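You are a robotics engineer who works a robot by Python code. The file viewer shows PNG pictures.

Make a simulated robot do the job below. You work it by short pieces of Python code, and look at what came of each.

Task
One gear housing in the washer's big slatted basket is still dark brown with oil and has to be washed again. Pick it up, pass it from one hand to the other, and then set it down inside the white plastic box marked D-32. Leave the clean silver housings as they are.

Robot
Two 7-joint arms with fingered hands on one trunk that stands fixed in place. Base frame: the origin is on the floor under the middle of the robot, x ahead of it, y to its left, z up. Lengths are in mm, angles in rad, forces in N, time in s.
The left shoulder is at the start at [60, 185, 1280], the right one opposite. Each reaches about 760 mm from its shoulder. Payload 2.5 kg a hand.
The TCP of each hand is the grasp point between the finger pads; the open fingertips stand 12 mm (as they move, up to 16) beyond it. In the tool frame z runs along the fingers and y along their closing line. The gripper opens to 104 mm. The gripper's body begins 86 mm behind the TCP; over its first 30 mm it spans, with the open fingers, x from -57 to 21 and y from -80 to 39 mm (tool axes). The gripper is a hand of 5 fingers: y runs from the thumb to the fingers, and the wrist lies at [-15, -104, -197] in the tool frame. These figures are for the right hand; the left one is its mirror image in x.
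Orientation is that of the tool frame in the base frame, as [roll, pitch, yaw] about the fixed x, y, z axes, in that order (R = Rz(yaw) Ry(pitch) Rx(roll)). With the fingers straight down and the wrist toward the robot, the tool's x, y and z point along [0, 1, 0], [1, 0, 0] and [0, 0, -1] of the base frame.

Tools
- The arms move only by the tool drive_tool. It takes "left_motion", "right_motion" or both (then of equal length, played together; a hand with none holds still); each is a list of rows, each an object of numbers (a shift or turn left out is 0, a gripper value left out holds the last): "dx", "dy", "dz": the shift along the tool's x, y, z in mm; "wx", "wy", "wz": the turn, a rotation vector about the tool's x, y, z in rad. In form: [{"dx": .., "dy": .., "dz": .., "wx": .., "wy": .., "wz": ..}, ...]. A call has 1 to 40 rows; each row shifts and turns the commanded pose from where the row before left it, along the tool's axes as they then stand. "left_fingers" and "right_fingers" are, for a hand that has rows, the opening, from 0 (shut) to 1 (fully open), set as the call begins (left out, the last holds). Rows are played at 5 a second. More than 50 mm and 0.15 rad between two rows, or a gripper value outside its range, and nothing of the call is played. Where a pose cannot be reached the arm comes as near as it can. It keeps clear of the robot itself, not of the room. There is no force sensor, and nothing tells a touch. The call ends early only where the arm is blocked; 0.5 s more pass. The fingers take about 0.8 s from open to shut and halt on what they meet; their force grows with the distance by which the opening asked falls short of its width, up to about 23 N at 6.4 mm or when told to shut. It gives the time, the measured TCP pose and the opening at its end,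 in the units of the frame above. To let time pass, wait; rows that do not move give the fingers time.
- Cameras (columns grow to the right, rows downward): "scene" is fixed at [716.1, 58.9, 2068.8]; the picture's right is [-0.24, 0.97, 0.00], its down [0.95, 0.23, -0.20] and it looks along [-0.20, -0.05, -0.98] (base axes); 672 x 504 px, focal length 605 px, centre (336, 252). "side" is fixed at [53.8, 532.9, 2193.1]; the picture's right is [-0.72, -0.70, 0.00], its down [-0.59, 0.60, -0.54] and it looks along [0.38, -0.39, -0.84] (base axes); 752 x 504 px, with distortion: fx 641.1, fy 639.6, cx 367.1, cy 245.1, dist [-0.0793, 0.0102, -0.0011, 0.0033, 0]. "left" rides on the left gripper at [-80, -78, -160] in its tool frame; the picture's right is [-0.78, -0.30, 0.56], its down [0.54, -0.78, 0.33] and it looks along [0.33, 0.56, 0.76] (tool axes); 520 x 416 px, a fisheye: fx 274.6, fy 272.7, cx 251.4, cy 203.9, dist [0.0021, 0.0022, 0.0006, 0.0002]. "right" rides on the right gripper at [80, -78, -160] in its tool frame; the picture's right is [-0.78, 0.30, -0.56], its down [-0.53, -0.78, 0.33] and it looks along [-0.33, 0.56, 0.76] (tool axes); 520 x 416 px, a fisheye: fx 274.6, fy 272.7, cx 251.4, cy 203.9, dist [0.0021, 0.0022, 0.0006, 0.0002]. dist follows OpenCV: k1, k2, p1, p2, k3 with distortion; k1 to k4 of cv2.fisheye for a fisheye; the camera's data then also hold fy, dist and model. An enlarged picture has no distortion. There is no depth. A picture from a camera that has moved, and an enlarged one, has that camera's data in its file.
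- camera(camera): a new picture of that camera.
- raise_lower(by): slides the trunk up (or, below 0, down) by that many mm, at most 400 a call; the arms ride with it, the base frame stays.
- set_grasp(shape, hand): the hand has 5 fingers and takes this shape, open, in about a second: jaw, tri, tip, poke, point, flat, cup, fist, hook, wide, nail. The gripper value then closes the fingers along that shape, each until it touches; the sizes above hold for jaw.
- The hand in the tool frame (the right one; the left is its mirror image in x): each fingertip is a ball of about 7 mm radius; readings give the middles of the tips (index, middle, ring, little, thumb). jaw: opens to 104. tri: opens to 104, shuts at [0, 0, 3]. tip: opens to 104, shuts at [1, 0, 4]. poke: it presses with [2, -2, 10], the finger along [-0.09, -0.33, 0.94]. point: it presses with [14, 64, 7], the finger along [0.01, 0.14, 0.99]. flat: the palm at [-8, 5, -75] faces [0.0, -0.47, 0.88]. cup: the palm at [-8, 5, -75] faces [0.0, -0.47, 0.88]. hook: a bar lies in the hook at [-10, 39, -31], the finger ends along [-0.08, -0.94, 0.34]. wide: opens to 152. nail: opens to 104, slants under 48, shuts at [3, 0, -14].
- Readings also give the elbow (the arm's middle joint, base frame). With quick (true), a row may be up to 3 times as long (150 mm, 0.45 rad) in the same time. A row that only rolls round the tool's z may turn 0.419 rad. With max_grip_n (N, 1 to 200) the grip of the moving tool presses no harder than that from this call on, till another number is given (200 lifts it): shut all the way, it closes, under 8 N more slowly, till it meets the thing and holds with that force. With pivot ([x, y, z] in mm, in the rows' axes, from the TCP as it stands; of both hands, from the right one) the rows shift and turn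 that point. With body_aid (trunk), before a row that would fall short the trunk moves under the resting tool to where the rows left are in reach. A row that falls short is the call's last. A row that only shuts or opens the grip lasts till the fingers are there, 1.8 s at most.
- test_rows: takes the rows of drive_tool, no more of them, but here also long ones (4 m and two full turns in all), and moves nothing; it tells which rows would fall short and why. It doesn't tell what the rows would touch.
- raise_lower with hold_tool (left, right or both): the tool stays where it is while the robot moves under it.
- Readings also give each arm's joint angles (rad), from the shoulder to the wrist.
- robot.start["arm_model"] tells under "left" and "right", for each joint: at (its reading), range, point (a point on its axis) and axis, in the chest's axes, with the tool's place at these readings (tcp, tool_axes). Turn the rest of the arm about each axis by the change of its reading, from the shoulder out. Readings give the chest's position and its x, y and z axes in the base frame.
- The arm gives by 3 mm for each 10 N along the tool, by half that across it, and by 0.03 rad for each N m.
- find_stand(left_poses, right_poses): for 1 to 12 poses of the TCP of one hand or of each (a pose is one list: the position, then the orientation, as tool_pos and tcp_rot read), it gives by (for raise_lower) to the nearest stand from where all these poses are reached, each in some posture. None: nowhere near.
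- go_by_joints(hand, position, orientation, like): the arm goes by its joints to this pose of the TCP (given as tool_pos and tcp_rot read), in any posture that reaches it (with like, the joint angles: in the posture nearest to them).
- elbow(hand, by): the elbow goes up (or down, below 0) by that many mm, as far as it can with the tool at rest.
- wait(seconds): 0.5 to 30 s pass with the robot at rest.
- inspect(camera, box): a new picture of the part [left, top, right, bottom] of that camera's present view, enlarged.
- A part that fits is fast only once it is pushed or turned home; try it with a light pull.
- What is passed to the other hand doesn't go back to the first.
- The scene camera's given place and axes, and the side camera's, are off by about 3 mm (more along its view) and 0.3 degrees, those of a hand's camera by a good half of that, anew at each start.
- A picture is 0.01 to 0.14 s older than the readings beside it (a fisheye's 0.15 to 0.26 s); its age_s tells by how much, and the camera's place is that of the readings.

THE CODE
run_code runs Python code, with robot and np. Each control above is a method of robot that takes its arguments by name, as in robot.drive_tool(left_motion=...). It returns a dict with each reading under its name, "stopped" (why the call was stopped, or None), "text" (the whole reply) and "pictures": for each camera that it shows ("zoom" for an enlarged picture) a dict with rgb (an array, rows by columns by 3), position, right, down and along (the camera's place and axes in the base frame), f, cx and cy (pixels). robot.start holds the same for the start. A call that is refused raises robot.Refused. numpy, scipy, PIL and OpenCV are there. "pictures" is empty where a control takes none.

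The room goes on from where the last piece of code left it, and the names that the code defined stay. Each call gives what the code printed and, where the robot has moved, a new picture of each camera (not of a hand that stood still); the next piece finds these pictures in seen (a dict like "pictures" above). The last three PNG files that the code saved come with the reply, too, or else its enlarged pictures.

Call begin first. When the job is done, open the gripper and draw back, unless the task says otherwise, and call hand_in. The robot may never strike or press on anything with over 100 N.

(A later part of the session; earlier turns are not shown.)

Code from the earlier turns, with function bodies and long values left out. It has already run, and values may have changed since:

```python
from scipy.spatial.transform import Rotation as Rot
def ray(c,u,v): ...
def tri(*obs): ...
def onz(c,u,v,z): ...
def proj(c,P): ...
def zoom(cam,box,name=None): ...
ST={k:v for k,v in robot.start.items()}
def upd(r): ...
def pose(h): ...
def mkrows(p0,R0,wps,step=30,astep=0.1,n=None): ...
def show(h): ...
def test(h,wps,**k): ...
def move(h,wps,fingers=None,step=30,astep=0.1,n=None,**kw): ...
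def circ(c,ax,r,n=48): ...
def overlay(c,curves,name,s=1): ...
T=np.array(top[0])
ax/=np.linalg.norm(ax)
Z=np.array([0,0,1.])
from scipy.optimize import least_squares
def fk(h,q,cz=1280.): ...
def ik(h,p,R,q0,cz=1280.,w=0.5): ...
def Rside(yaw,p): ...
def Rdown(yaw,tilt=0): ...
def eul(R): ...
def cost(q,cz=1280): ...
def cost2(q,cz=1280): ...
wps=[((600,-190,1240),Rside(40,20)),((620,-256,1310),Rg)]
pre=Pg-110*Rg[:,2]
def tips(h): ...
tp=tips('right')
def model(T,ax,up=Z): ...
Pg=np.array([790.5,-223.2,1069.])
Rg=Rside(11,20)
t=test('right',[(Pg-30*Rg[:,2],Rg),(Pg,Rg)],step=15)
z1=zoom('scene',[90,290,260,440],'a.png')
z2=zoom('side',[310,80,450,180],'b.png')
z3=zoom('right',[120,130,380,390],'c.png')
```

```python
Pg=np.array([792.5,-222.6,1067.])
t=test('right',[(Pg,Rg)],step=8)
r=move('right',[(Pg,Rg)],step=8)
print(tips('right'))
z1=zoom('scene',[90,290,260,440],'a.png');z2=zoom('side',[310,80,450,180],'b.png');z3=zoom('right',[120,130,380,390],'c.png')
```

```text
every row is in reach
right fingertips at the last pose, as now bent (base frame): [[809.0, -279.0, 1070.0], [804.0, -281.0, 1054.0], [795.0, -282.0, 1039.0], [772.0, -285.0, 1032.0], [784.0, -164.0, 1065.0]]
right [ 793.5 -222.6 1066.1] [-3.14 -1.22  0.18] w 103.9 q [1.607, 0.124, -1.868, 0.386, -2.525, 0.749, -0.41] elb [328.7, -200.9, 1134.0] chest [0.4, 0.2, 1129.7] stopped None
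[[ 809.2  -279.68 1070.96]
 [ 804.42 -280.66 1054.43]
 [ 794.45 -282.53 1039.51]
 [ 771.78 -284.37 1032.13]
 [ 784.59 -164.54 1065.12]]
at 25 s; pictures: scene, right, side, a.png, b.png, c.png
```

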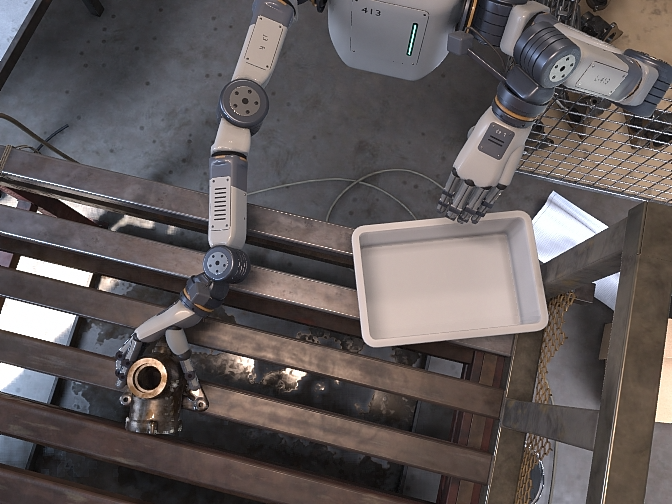

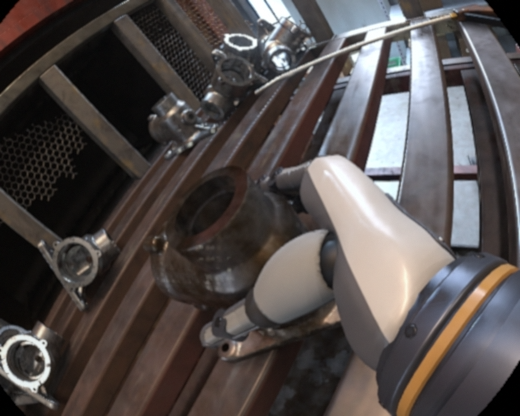

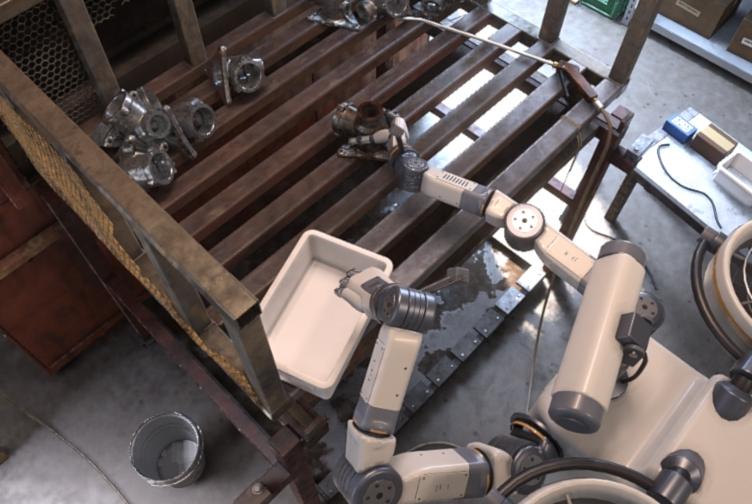

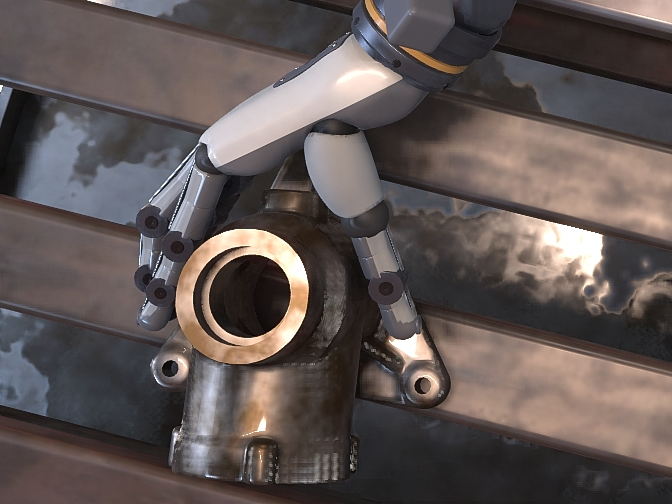

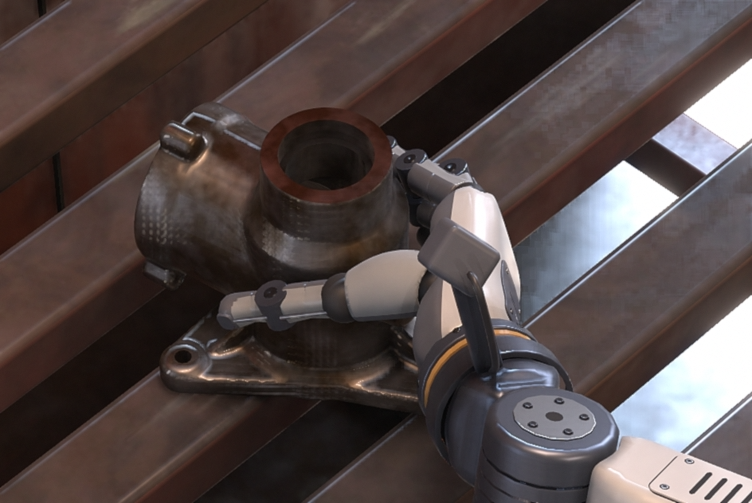

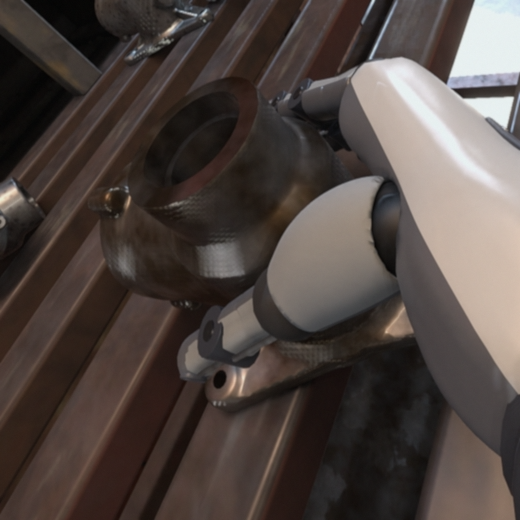

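```python
Z0=dict(dx=0.,dy=0.,dz=0.)
r=upd(robot.drive_tool(right_motion=[Z0]*5,right_fingers=0.0));show('right');print(ST['right_fingertips'])
z1=zoom('scene',[90,290,260,440],'a.png');z2=zoom('side',[310,80,450,180],'b.png');z3=zoom('right',[120,130,380,390],'c.png');zg0=z3
```

```text
right [ 793.4 -221.1 1065.8] [ 3.14 -1.22  0.19] w 69.9 q [1.604, 0.115, -1.866, 0.368, -2.522, 0.745, -0.421] elb [329.2, -197.8, 1131.1] chest [0.2, 0.3, 1129.6] stopped None
[[6.1, 51.2, 5.1], [-11.6, 47.7, 3.7], [-27.9, 47.7, -0.6], [-42.1, 47.9, -15.2], [-0.1, -39.0, 2.6]]
at 27 s; pictures: scene, right, side, a.png, b.png, c.png
```

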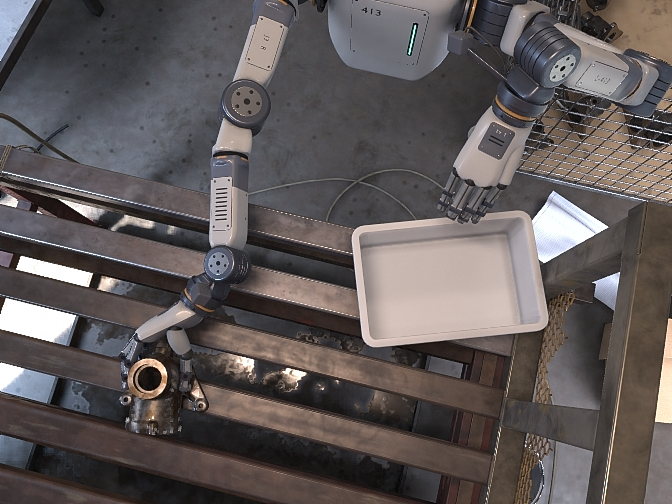

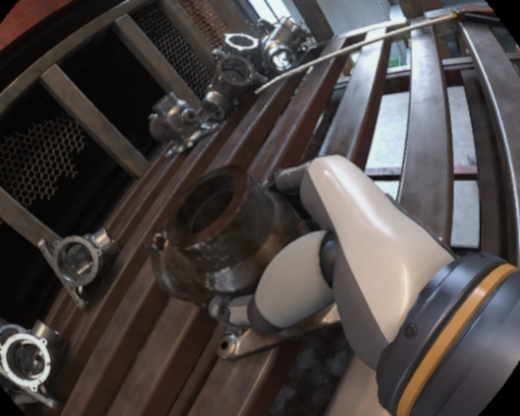

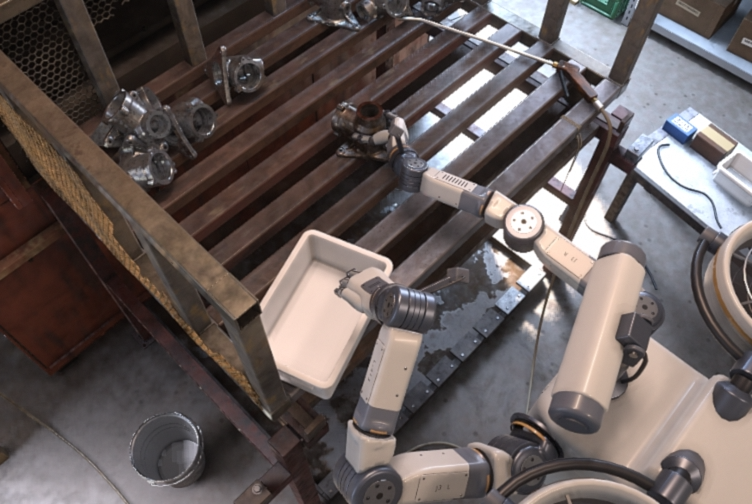

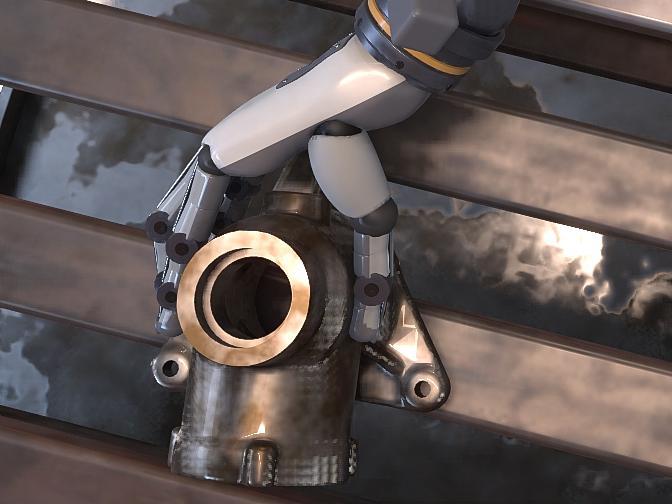

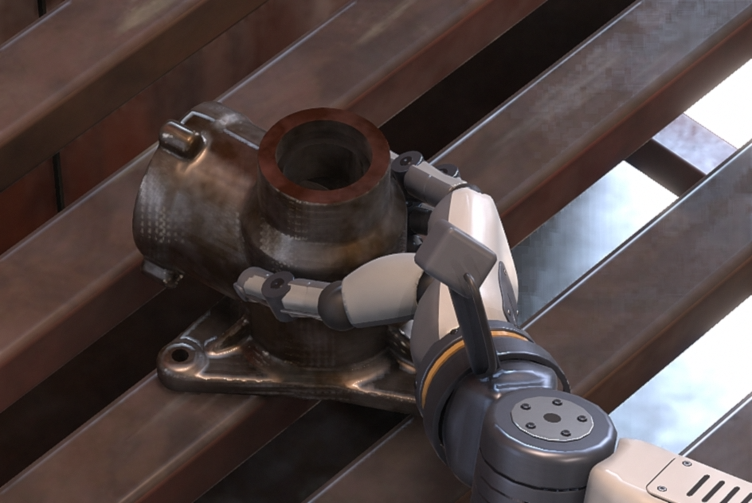

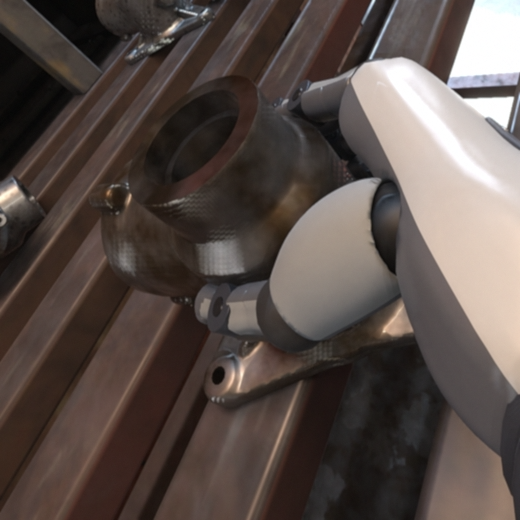

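```python
p,R=pose('right');Pgr,Rgr=p.copy(),R.copy()
r=move('right',[(p+[-1,0,10],None),(p+[-4,0,25],None)],step=5);print(ST['right_fingertips'])
z1=zoom('scene',[90,290,260,440],'a.png');z2=zoom('side',[310,80,450,180],'b.png');z3=zoom('right',[120,130,380,390],'c.png')
```

```text
right [ 788.4 -223.1 1089.2] [-3.14 -1.22  0.18] w 67.3 q [1.676, 0.19, -1.861, 0.527, -2.513, 0.826, -0.421] elb [328.0, -215.3, 1151.7] chest [1.3, -0.3, 1130.3] stopped None
[[5.5, 53.4, 5.2], [-11.6, 47.7, 3.7], [-28.9, 49.5, 1.3], [-42.1, 47.9, -15.2], [-1.1, -39.2, 3.6]]
at 29 s; pictures: scene, right, side, a.png, b.png, c.png
```

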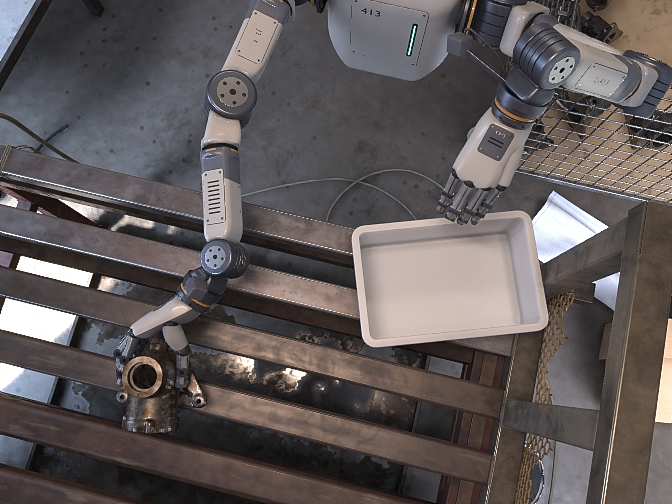

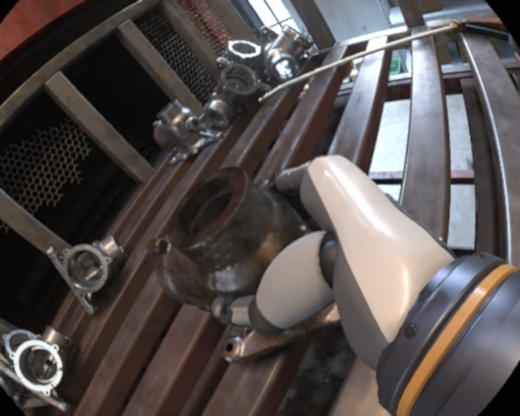

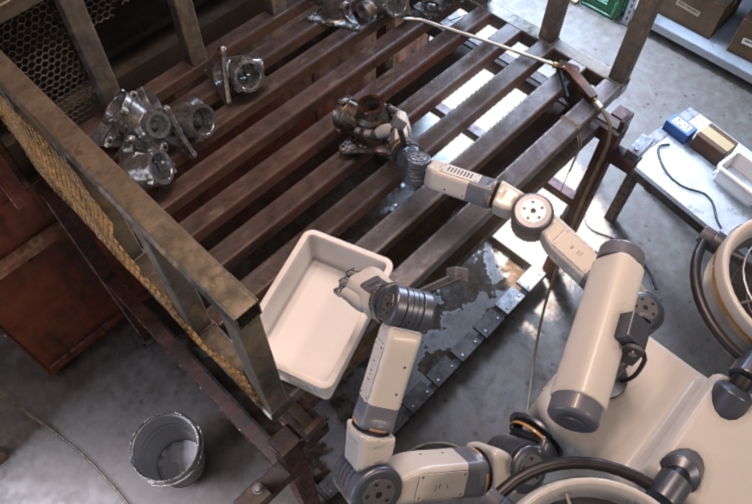

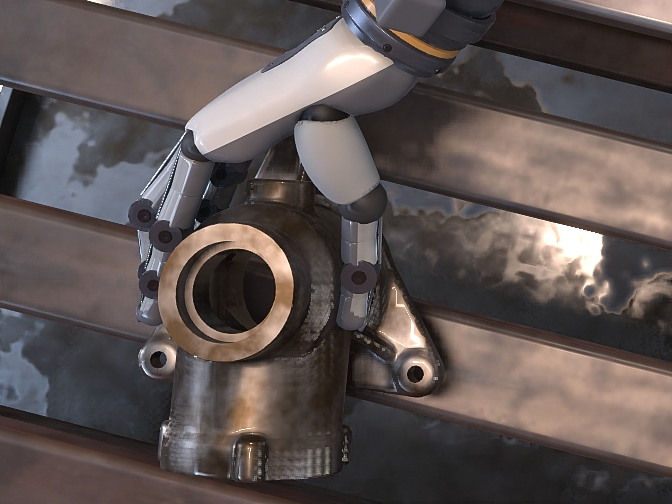

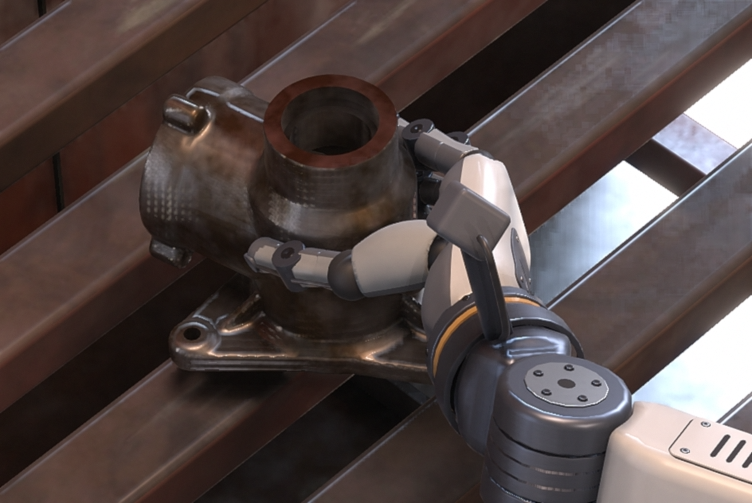

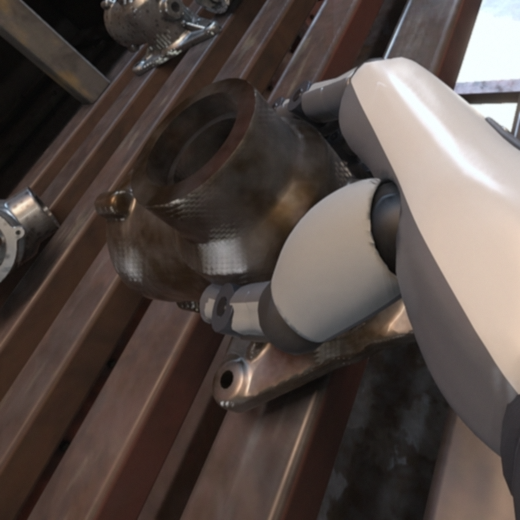

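```python
wps=[((770,-224,1110),Rg),((690,-210,1120),Rside(22,19))]
t=test('right',wps,step=15,astep=0.05)
if 'every row' in t['text']:
    r=move('right',wps,step=15,astep=0.05);print(ST['right_fingertips'])
    r=upd(robot.raise_lower(by=100,hold_tool='right'));show('right');show('left');print(ST['right_fingertips'])
    wps=[((610,-160,1122),Rside(45,19)),((548,-78,1122),Rside(66,18))]
    t=test('right',wps,step=15,astep=0.05)
z3=zoom('right',[120,130,380,390],'c.png')
```

```text
every row is in reach
right fingertips at the last pose, as now bent (base frame): [[716.0, -257.0, 1124.0], [708.0, -254.0, 1108.0], [701.0, -259.0, 1093.0], [682.0, -265.0, 1086.0], [678.0, -173.0, 1119.0]]
right [ 689.  -211.5 1121.1] [-3.14 -1.24  0.38] w 68.5 q [1.874, 0.717, -1.873, 1.511, -2.655, 1.033, -0.26] elb [266.8, -349.2, 1186.4] chest [1.2, -0.3, 1130.3] stopped None
[[4.2, 54.7, 3.8], [-12.5, 46.3, 3.3], [-28.8, 48.3, 0.6], [-42.1, 47.9, -15.2], [-1.1, -39.2, 3.6]]
right [ 688.2 -210.4 1120.9] [-3.14 -1.24  0.38] w 69.3 q [1.805, 0.644, -2.155, 1.496, -2.862, 0.979, 0.131] elb [283.7, -336.0, 1274.1] chest [2.3, -0.1, 1231.3] stopped None
left [ 390.   170.5 1310. ] [-3.14  0.    1.31] w 103.7 q [2.224, 0.929, -1.279, 1.794, 1.759, -1.749, 0.698] elb [193.9, 387.7, 1342.1] chest [2.3, -0.1, 1231.3] stopped None
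[[5.4, 55.6, 4.1], [-12.7, 45.0, 4.2], [-29.0, 47.0, 1.7], [-42.1, 47.9, -15.2], [-0.8, -40.0, 3.4]]
right hand would fall short: row 2, 3, 4, 5, 6, 7, 8, 9, 10, 11, 12, 13, 14, 15, 16 (row 2: joint 3, 5 at its end (1 is at the shoulder); short by 6.0 mm and 0.017 rad; another posture of the arm reaches the last pose; with body_aid the robot looks for a place from which the rows are in reach)
right fingertips at the last pose, as now bent (base frame): [[602.0, -95.0, 1125.0], [591.0, -96.0, 1109.0], [589.0, -104.0, 1094.0], [582.0, -122.0, 1086.0], [514.0, -59.0, 1119.0]]
at 34 s; pictures: scene, right, left, side, c.png
```

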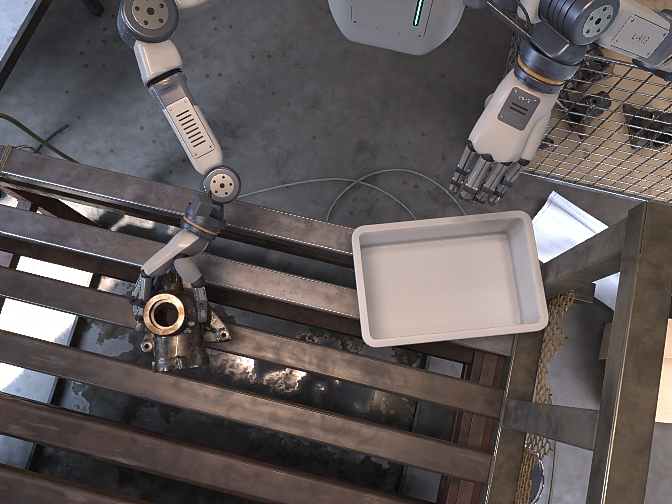

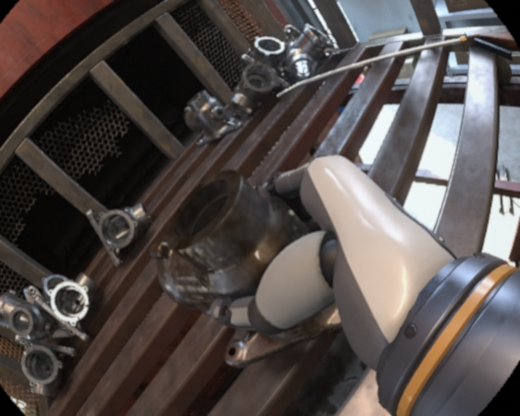

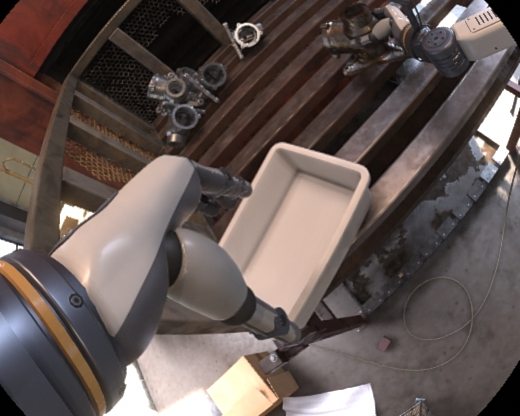

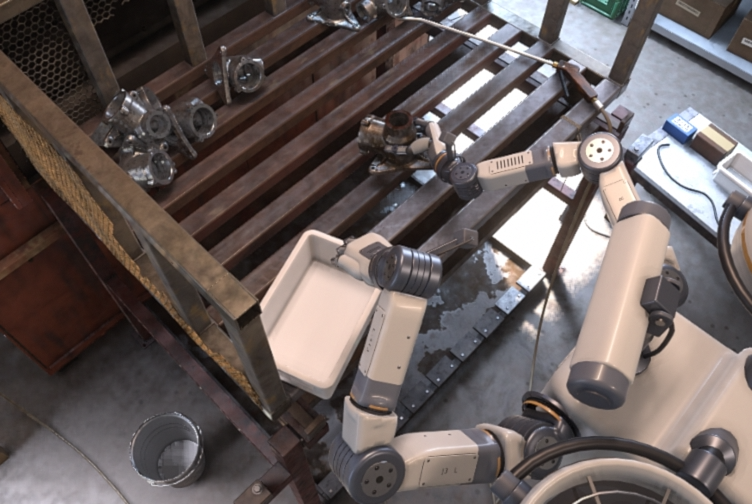

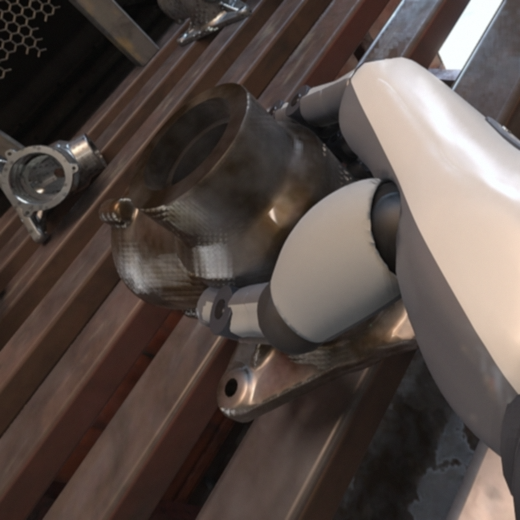

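```python
p,R=pose('right')
for zz in [1150,1170,1190]:
    wps=[((p[0],p[1],zz),Rside(24,19)),((610,-160,zz),Rside(48,18)),((545,-80,zz),Rside(68,17))]
    print(zz);t=test('right',wps,step=20,astep=0.07)
    print(test('left',[((470,50,1300),Rdown(-20)),((540,-85,zz+110),Rdown(-22)),((540,-85,zz+40),Rdown(-22))])['text'][:0])
z1=zoom('scene',[110,250,270,390],'a.png');z2=zoom('side',[335,85,475,185],'b.png')
```

```text
1150
right hand would fall short: row 4, 5, 6, 7 (row 4: joint 5 at its end (1 is at the shoulder); short by 6.0 mm and 0.035 rad; another posture of the arm reaches the last pose; with body_aid the robot looks for a place from which the rows are in reach)
right fingertips at the last pose, as now bent (base frame): [[599.0, -96.0, 1153.0], [588.0, -97.0, 1137.0], [587.0, -105.0, 1122.0], [581.0, -123.0, 1114.0], [510.0, -63.0, 1147.0]]
every row is in reach
left fingertips at the last pose, as now bent (base frame): [[589.0, -114.0, 1189.0], [596.0, -99.0, 1188.0], [603.0, -83.0, 1192.0], [606.0, -68.0, 1211.0], [483.0, -64.0, 1190.0]]

1170
every row is in reach
right fingertips at the last pose, as now bent (base frame): [[599.0, -96.0, 1173.0], [588.0, -97.0, 1157.0], [587.0, -105.0, 1142.0], [581.0, -123.0, 1134.0], [510.0, -63.0, 1167.0]]
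every row is in reach
left fingertips at the last pose, as now bent (base frame): [[589.0, -114.0, 1209.0], [596.0, -99.0, 1208.0], [603.0, -83.0, 1212.0], [606.0, -68.0, 1231.0], [483.0, -64.0, 1210.0]]

1190
every row is in reach
right fingertips at the last pose, as now bent (base frame): [[599.0, -96.0, 1193.0], [588.0, -97.0, 1177.0], [587.0, -105.0, 1161.0], [581.0, -123.0, 1154.0], [510.0, -63.0, 1187.0]]
every row is in reach
left fingertips at the last pose, as now bent (base frame): [[589.0, -114.0, 1229.0], [596.0, -99.0, 1228.0], [603.0, -83.0, 1232.0], [606.0, -68.0, 1251.0], [483.0, -64.0, 1230.0]]
at 34 s; pictures: scene, side, a.png, b.png
```

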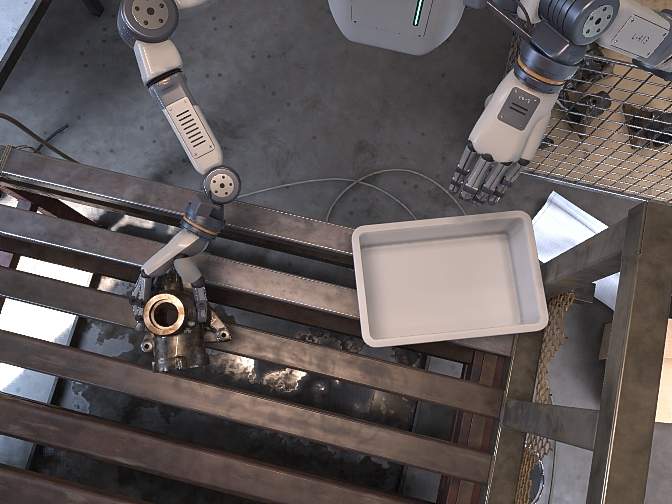

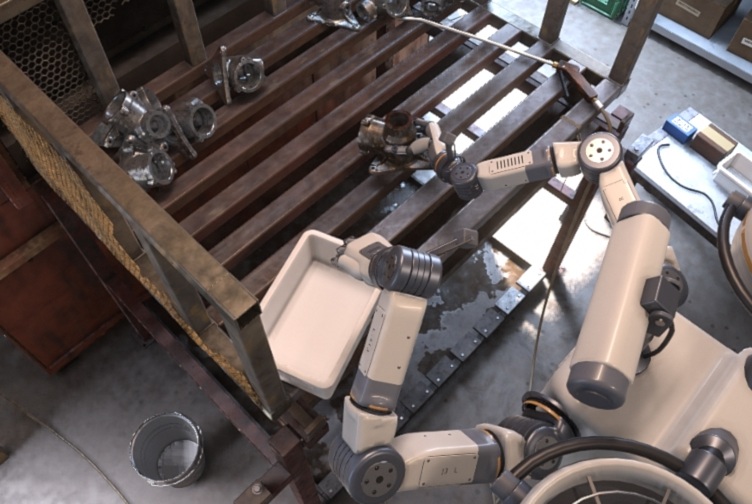

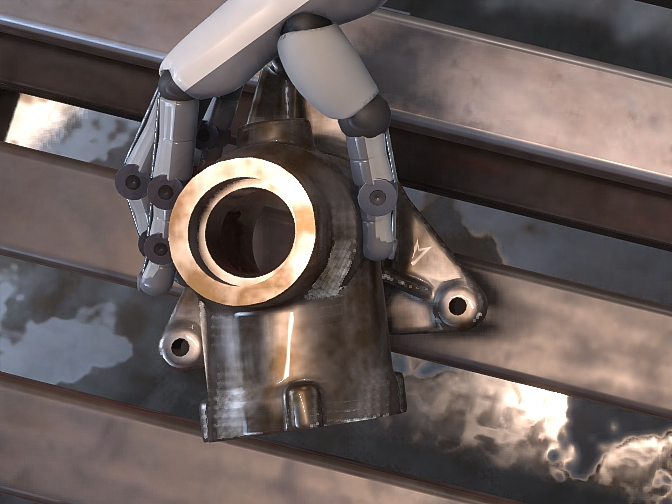

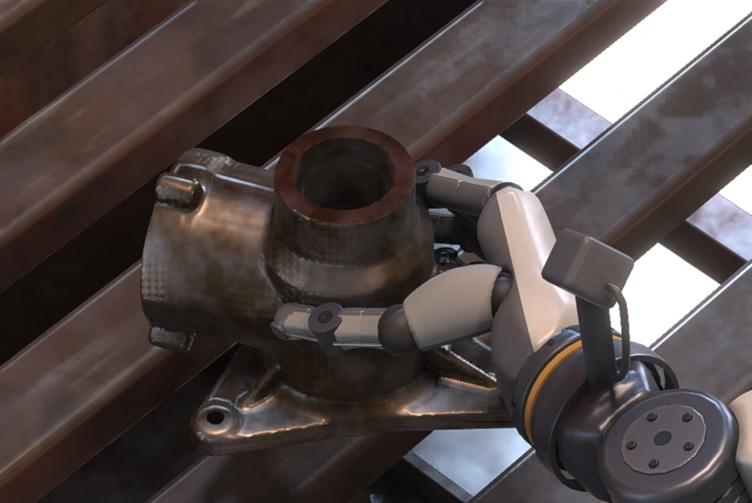

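```python
KP=dict(top=(0,0,0),h0=(-87.8,0,-103),h1=(39.2,64,-103),h2=(39.2,-64,-103),boss=(-51,0,-61.5))
OFF={'scene':np.array([-0.8,-2.3,0.3]),'side':np.array([1.6,1.9,0.])}
def corr(c,name):
    c=dict(c);c['position']=np.array(c['position'])+OFF.get(name,0);return c
def fit(obs,T0,R0):
    def f(x):
        R=Rot.from_rotvec(x[3:]).as_matrix()@R0
        return np.concatenate([proj(c,x[:3]+R@np.array(KP[k]))[0]-uv for c,k,uv in obs])
    s=least_squares(f,np.r_[T0,0,0,0],x_scale=[1,1,1,.01,.01,.01])
    R=Rot.from_rotvec(s.x[3:]).as_matrix()@R0
    print('T',s.x[:3],'rpy deg',Rot.from_matrix(R).as_euler('xyz',degrees=True),'res',np.abs(s.fun).max().round(1))
    return s.x[:3],R
Rz=lambda d:Rot.from_euler('z',d,degrees=True).as_matrix()
c1=corr(z1,'scene');c2=corr(z2,'side')
Th,Rh=fit([(c1,'top',(242,231)),(c1,'h1',(457,306)),(c1,'h2',(179,347)),(c2,'top',(345,174)),(c2,'h1',(215,416))],np.array([680,-210,1180.]),Rz(20))
p,R=pose('right');Th_r=R.T@(Th-p);Rh_r=R.T@Rh;print(Th_r,Rh_r)
print('at grasp',Rgr.T@(T-Pgr))
```

```text
T [ 685.39 -212.23 1175.78] rpy deg [ 1.41  3.35 22.  ] res 0.6
[ 50.88   0.55 -20.84] [[ 0.27  0.02  0.96]
 [ 0.   -1.    0.02]
 [ 0.96 -0.   -0.27]]
at grasp [ 50.94   0.95 -30.09]
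at 34 s; pictures: none, as the robot has not moved
```

```python
p,R=pose('right')
wps=[((680,-205,1170),Rside(25,16)),((610,-160,1170),Rside(48,15)),((548,-80,1170),Rside(68,15))]
t=test('right',wps,step=22,astep=0.08)
if 'every row' in t['text']:
    r=move('right',wps,step=22,astep=0.08);print(ST['right_fingertips'])
    r=upd(robot.raise_lower(by=-40));show('right');show('left')
p,R=pose('right');Tp=p+R@Th_r
def boxat(c,P,w,h):
    u,v=proj(c,P)[0];return [u-w/2,v-h/2,u+w/2,v+h/2]
z1=zoom('scene',boxat(seen['scene'],Tp-55*Z,180,140),'a.png');z2=zoom('side',boxat(seen['side'],Tp-55*Z,160,110),'b.png');z3=zoom('right',[120,130,380,390],'c.png')
```

```text
right hand would fall short: row 5, 6, 7, 8, 9, 10, 11 (row 5: joint 3, 5 at its end (1 is at the shoulder); short by 13.0 mm and 0.07 rad; another posture of the arm reaches the last pose; with body_aid the robot looks for a place from which the rows are in reach)
right fingertips at the last pose, as now bent (base frame): [[602.0, -96.0, 1173.0], [591.0, -96.0, 1157.0], [590.0, -104.0, 1141.0], [584.0, -122.0, 1133.0], [513.0, -63.0, 1167.0]]
at 34 s; pictures: scene, side, a.png, b.png, c.png
```

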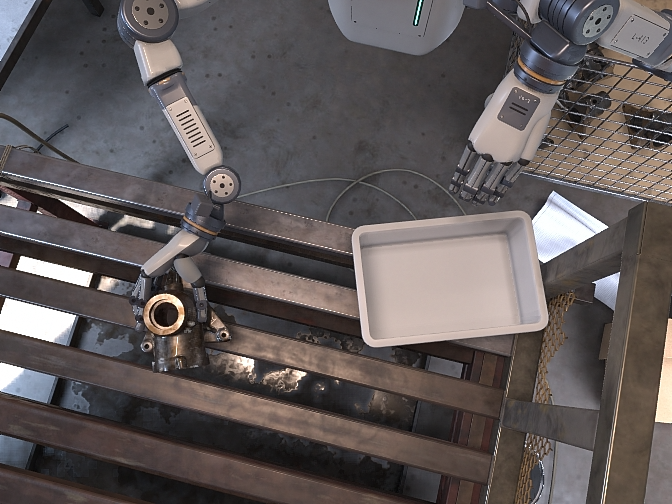

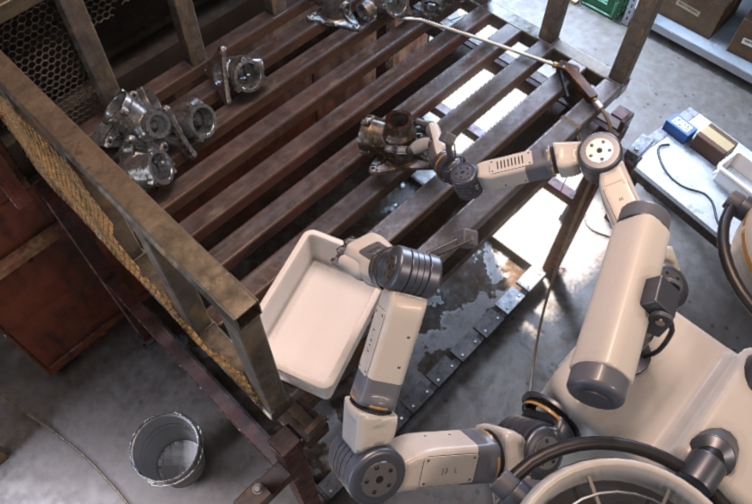

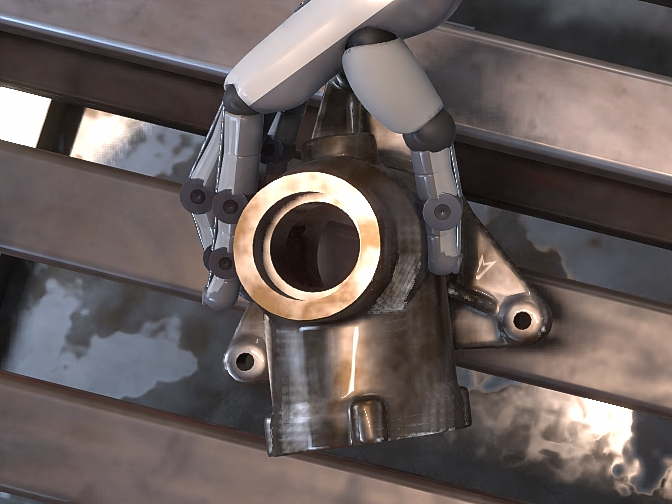

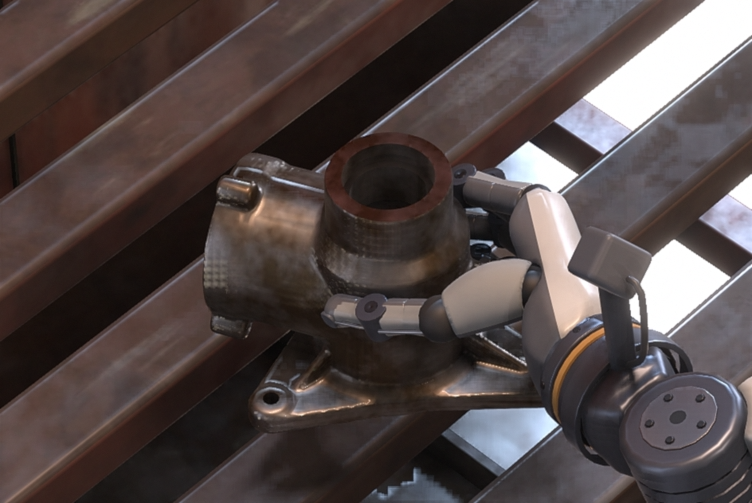

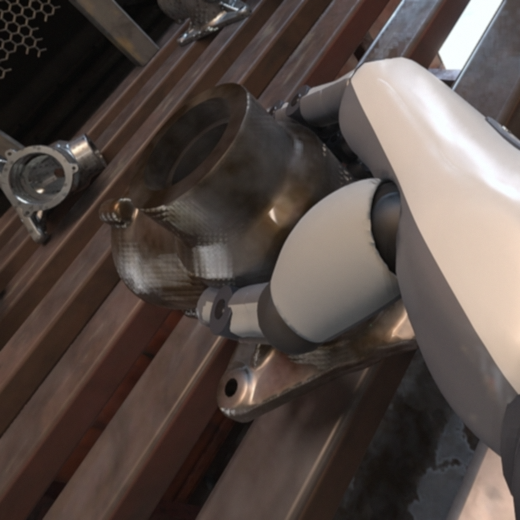

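```python
ok=None
for zz in [1195,1205,1215]:
    wps=[((680,-205,zz),Rside(24,17)),((610,-160,zz),Rside(48,16)),((545,-72,zz),Rside(68,16))]
    t=test('right',wps,step=22,astep=0.08)
    if 'every row' in t['text']: ok=zz;break
print(ok)
test('left',[((470,50,1330),Rdown(-20)),((540,-78,ok+105),Rdown(-22)),((540,-78,ok+40),Rdown(-22))])
r=move('right',wps,step=22,astep=0.08);print(ST['right_fingertips'])
r=upd(robot.raise_lower(by=-60));show('right');show('left')
p,R=pose('right');Tp=p+R@Th_r
z1=zoom('scene',boxat(seen['scene'],Tp-55*Z,180,140),'a.png');z2=zoom('side',boxat(seen['side'],Tp-55*Z,160,110),'b.png');z3=zoom('right',[120,130,380,390],'c.png')
```

```text
every row is in reach
right fingertips at the last pose, as now bent (base frame): [[599.0, -88.0, 1198.0], [588.0, -88.0, 1182.0], [587.0, -96.0, 1166.0], [581.0, -114.0, 1158.0], [510.0, -55.0, 1192.0]]
1195
every row is in reach
left fingertips at the last pose, as now bent (base frame): [[588.0, -107.0, 1234.0], [596.0, -92.0, 1233.0], [603.0, -76.0, 1237.0], [606.0, -61.0, 1256.0], [482.0, -57.0, 1235.0]]
right [ 545.1  -70.1 1193.5] [-3.14 -1.29  1.18] w 69.2 q [1.714, 1.061, -1.733, 2.019, -2.716, 0.45, -0.485] elb [210.1, -410.0, 1250.5] chest [2.1, -0.0, 1231.2] stopped None
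[[5.4, 55.6, 4.1], [-12.3, 46.0, 3.9], [-29.1, 48.3, -0.3], [-42.3, 47.8, -14.0], [-0.9, -39.0, 3.2]]
right [ 544.6  -70.4 1134.8] [-3.14 -1.29  1.18] w 68.8 q [1.719, 1.061, -1.733, 2.019, -2.709, 0.45, -0.49] elb [207.3, -409.6, 1188.2] chest [-0.4, -0.3, 1167.5] stopped None
left [ 388.4  169.1 1251.1] [-3.14  0.    1.31] w 103.7 q [2.234, 0.923, -1.285, 1.785, 1.763, -1.751, 0.696] elb [195.7, 389.9, 1285.2] chest [-0.4, -0.3, 1167.5] stopped None
at 38 s; pictures: scene, right, left, side, a.png, b.png, c.png
```

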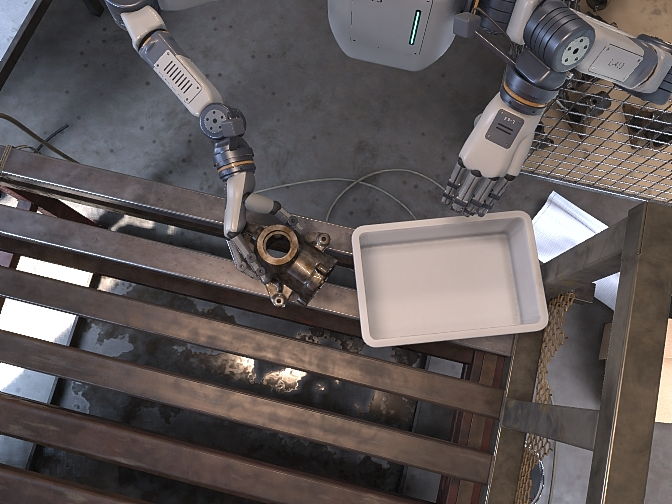

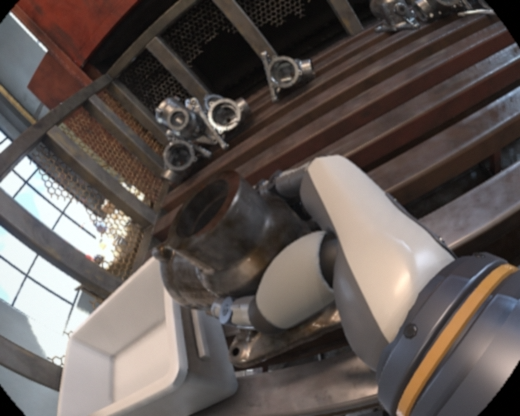

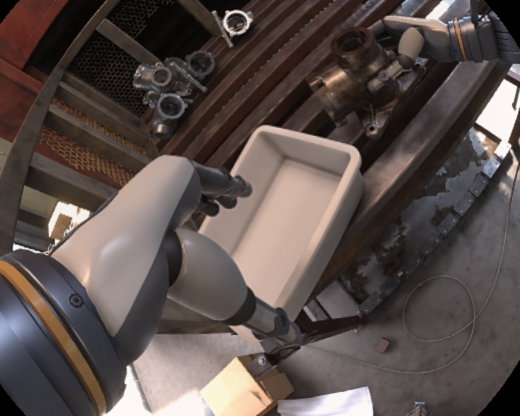

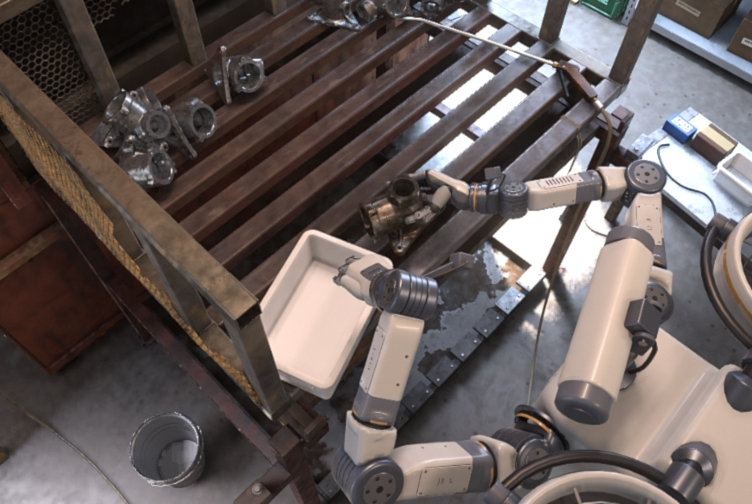

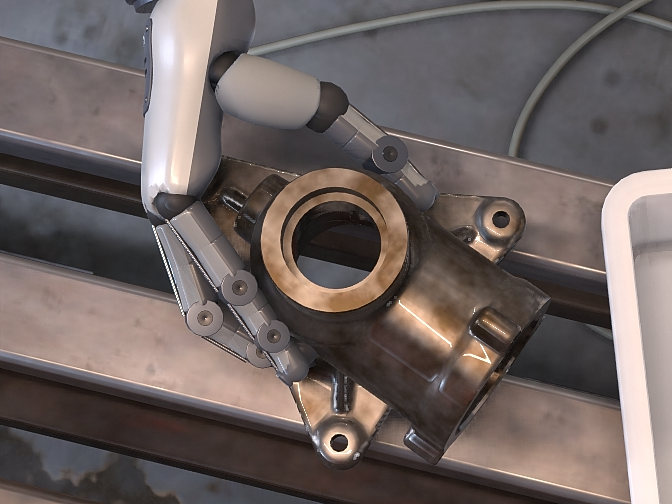

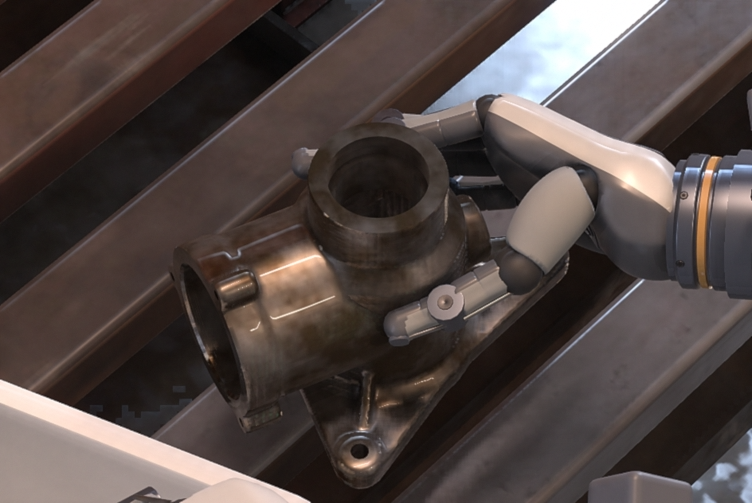

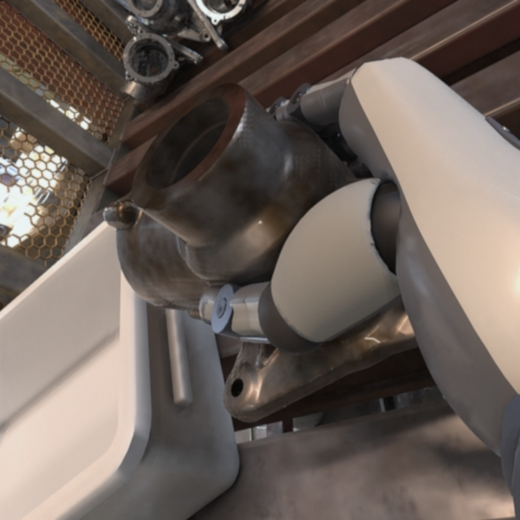

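```python
c1=corr(z1,'scene');c2=corr(z2,'side')
Th,Rh=fit([(c1,'top',(335,240)),(c1,'h1',(501,219)),(c1,'h2',(339,443)),(c2,'top',(378,177)),(c2,'h1',(359,451))],Tp,Rz(68))
p,R=pose('right');print(R.T@(Th-p),R.T@Rh)
print('right tips in housing frame',(tips('right')-Th)@Rh)
print('right cam in housing frame',(p+R@[80,-78,-160]-Th)@Rh)
# neck profile check
for z,nm in [(c1,'a.png'),(c2,'b.png')]:
    up=Rh[:,2]
    overlay(z,[circ(Th,up,30),circ(Th-22*up,up,30),circ(Th-34*up,up,37),circ(Th-61*up+85*Rh[:,0],Rh[:,0],39)],nm)
z4=zoom('left',[295,10,455,150],'c.png')
```

```text
T [ 546.41  -73.92 1187.73] rpy deg [ 0.89  1.89 68.45] res 0.8
[ 50.19   2.93 -17.01] [[ 0.24  0.01  0.97]
 [-0.01 -1.    0.01]
 [ 0.97 -0.01 -0.24]]
right tips in housing frame [[  9.29 -53.41 -47.82]
 [  4.87 -44.03 -65.08]
 [ -3.3  -46.5  -80.33]
 [-19.78 -46.03 -89.82]
 [  7.47  41.11 -55.06]]
right cam in housing frame [-131.     82.63   62.42]
at 38 s; pictures: a.png, b.png, c.png
```

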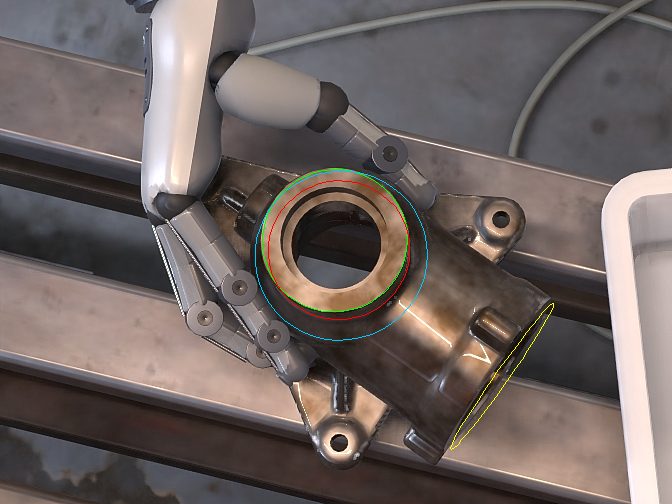

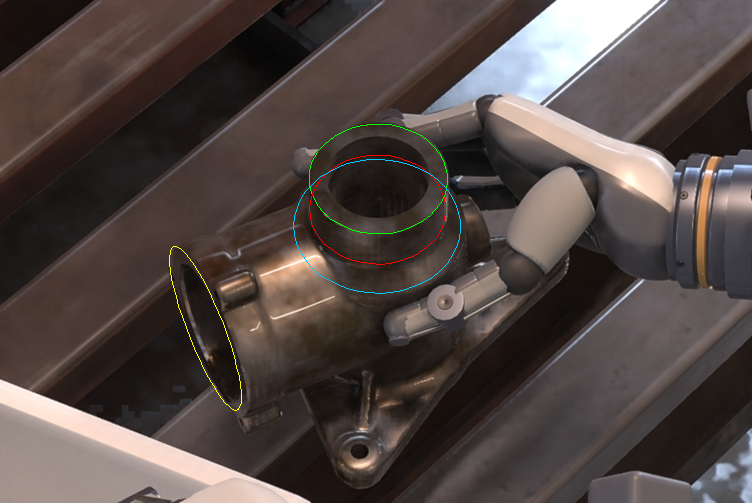

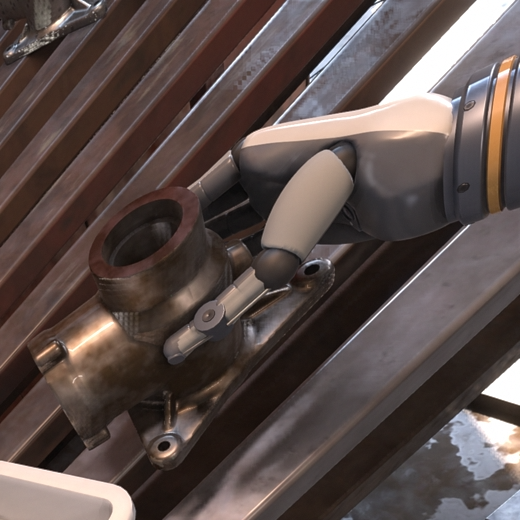

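```python
RL=Rh@np.diag([1,-1,-1.]);PL=Th+Rh@[0,2,-15]
wps=[((470,50,1262),Rdown(-19)),(PL+Rh[:,2]*70,RL),(PL+Rh[:,2]*45,RL)]
t=test('left',wps+[(PL,RL)],step=35)
if 'every row' in t['text']:
    r=move('left',wps,step=35);show('right')
z4=zoom('left',[150,130,400,380]);z3=zoom('right',[100,60,380,340]);z1=zoom('scene',boxat(seen['scene'],Th,180,140))
up=Rh[:,2];tp=tips('left')
for z,nm in [(z4,'a.png'),(z3,'b.png'),(corr(z1,'scene'),'c.png')]:
    overlay(z,[circ(Th,up,30),circ(Th-22*up,up,30)]+[circ(t,z['along'],7) for t in tp],nm)
```

```text
every row is in reach
left fingertips at the last pose, as now bent (base frame): [[595.0, -101.0, 1170.0], [602.0, -85.0, 1168.0], [609.0, -70.0, 1172.0], [613.0, -54.0, 1190.0], [489.0, -52.0, 1172.0]]
left [ 544.4  -74.7 1217.3] [-3.13  0.03  1.19] w 103.7 q [2.053, -0.058, -1.379, 0.735, 1.524, -1.454, 0.476] elb [296.5, 152.7, 1297.0] chest [1.2, -0.3, 1169.2] stopped None
right [ 544.6  -70.3 1134.5] [-3.14 -1.29  1.18] w 70.1 q [1.714, 1.061, -1.731, 2.019, -2.714, 0.45, -0.487] elb [207.3, -409.6, 1188.2] chest [1.2, -0.3, 1169.2] stopped None
at 42 s; pictures: scene, left, side, a.png, b.png, c.png
```

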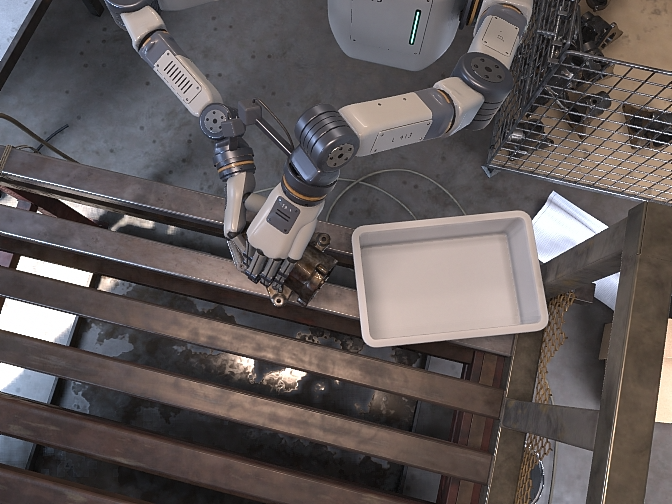

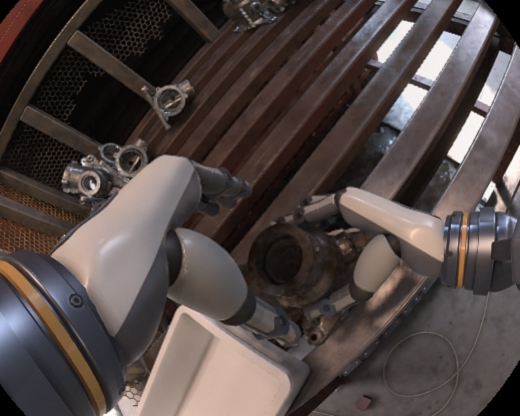

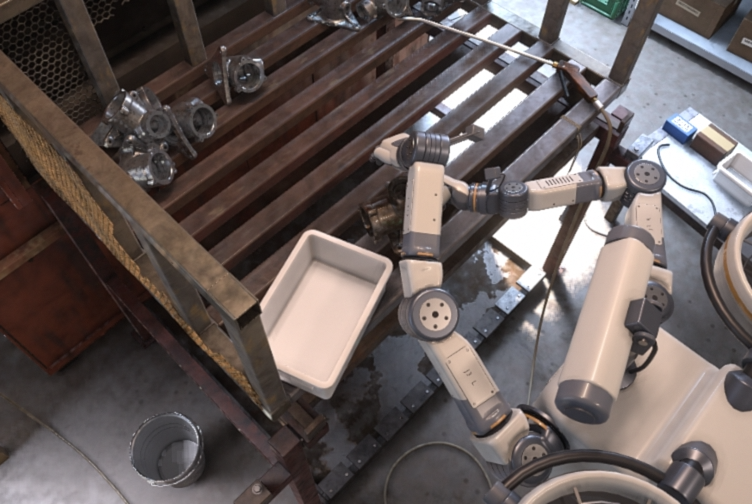

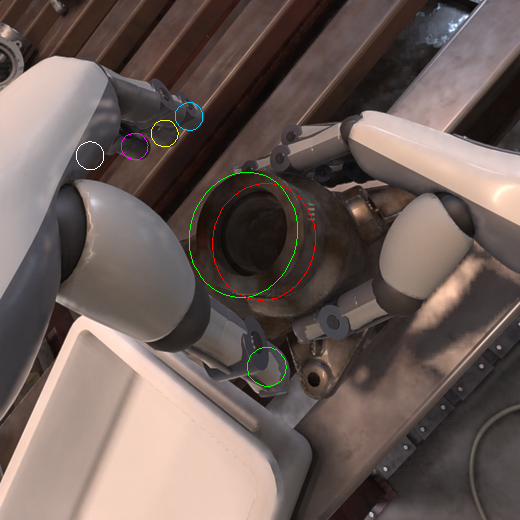

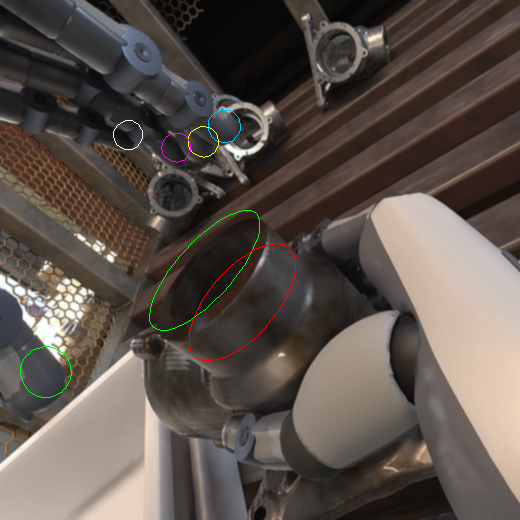

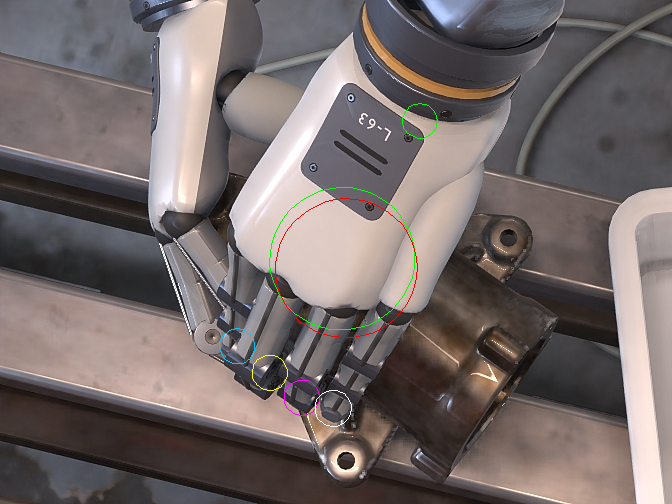

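```python
PL=Th+Rh@[0,2,-16.5]
r=move('left',[(PL,RL)],step=15);show('right')
z4=zoom('left',[130,130,380,380]);z3=zoom('right',[100,100,340,340])
tp=tips('left');print((tp-Th)@Rh)
for z,nm in [(z4,'a.png'),(z3,'b.png')]:
    overlay(z,[circ(Th,up,30),circ(Th-22*up,up,30)]+[circ(t,z['along'],7) for t in tp],nm)
```

```text
left [ 544.6  -70.7 1172.2] [-3.13  0.04  1.19] w 103.7 q [1.974, 0.056, -1.449, 0.977, 1.508, -1.363, 0.606] elb [308.5, 178.3, 1277.9] chest [1.3, -0.1, 1169.5] stopped None
right [ 544.7  -70.3 1134.5] [-3.14 -1.29  1.18] w 70.1 q [1.712, 1.061, -1.731, 2.019, -2.716, 0.45, -0.487] elb [208.1, -412.8, 1188.7] chest [1.3, -0.1, 1169.5] stopped None
[[ -3.27 -55.28 -18.43]
 [ 13.52 -56.31 -19.3 ]
 [ 30.54 -57.22 -14.76]
 [ 45.72 -54.27   3.16]
 [  2.23  61.72 -17.72]]
at 43 s; pictures: scene, left, side, a.png, b.png
```

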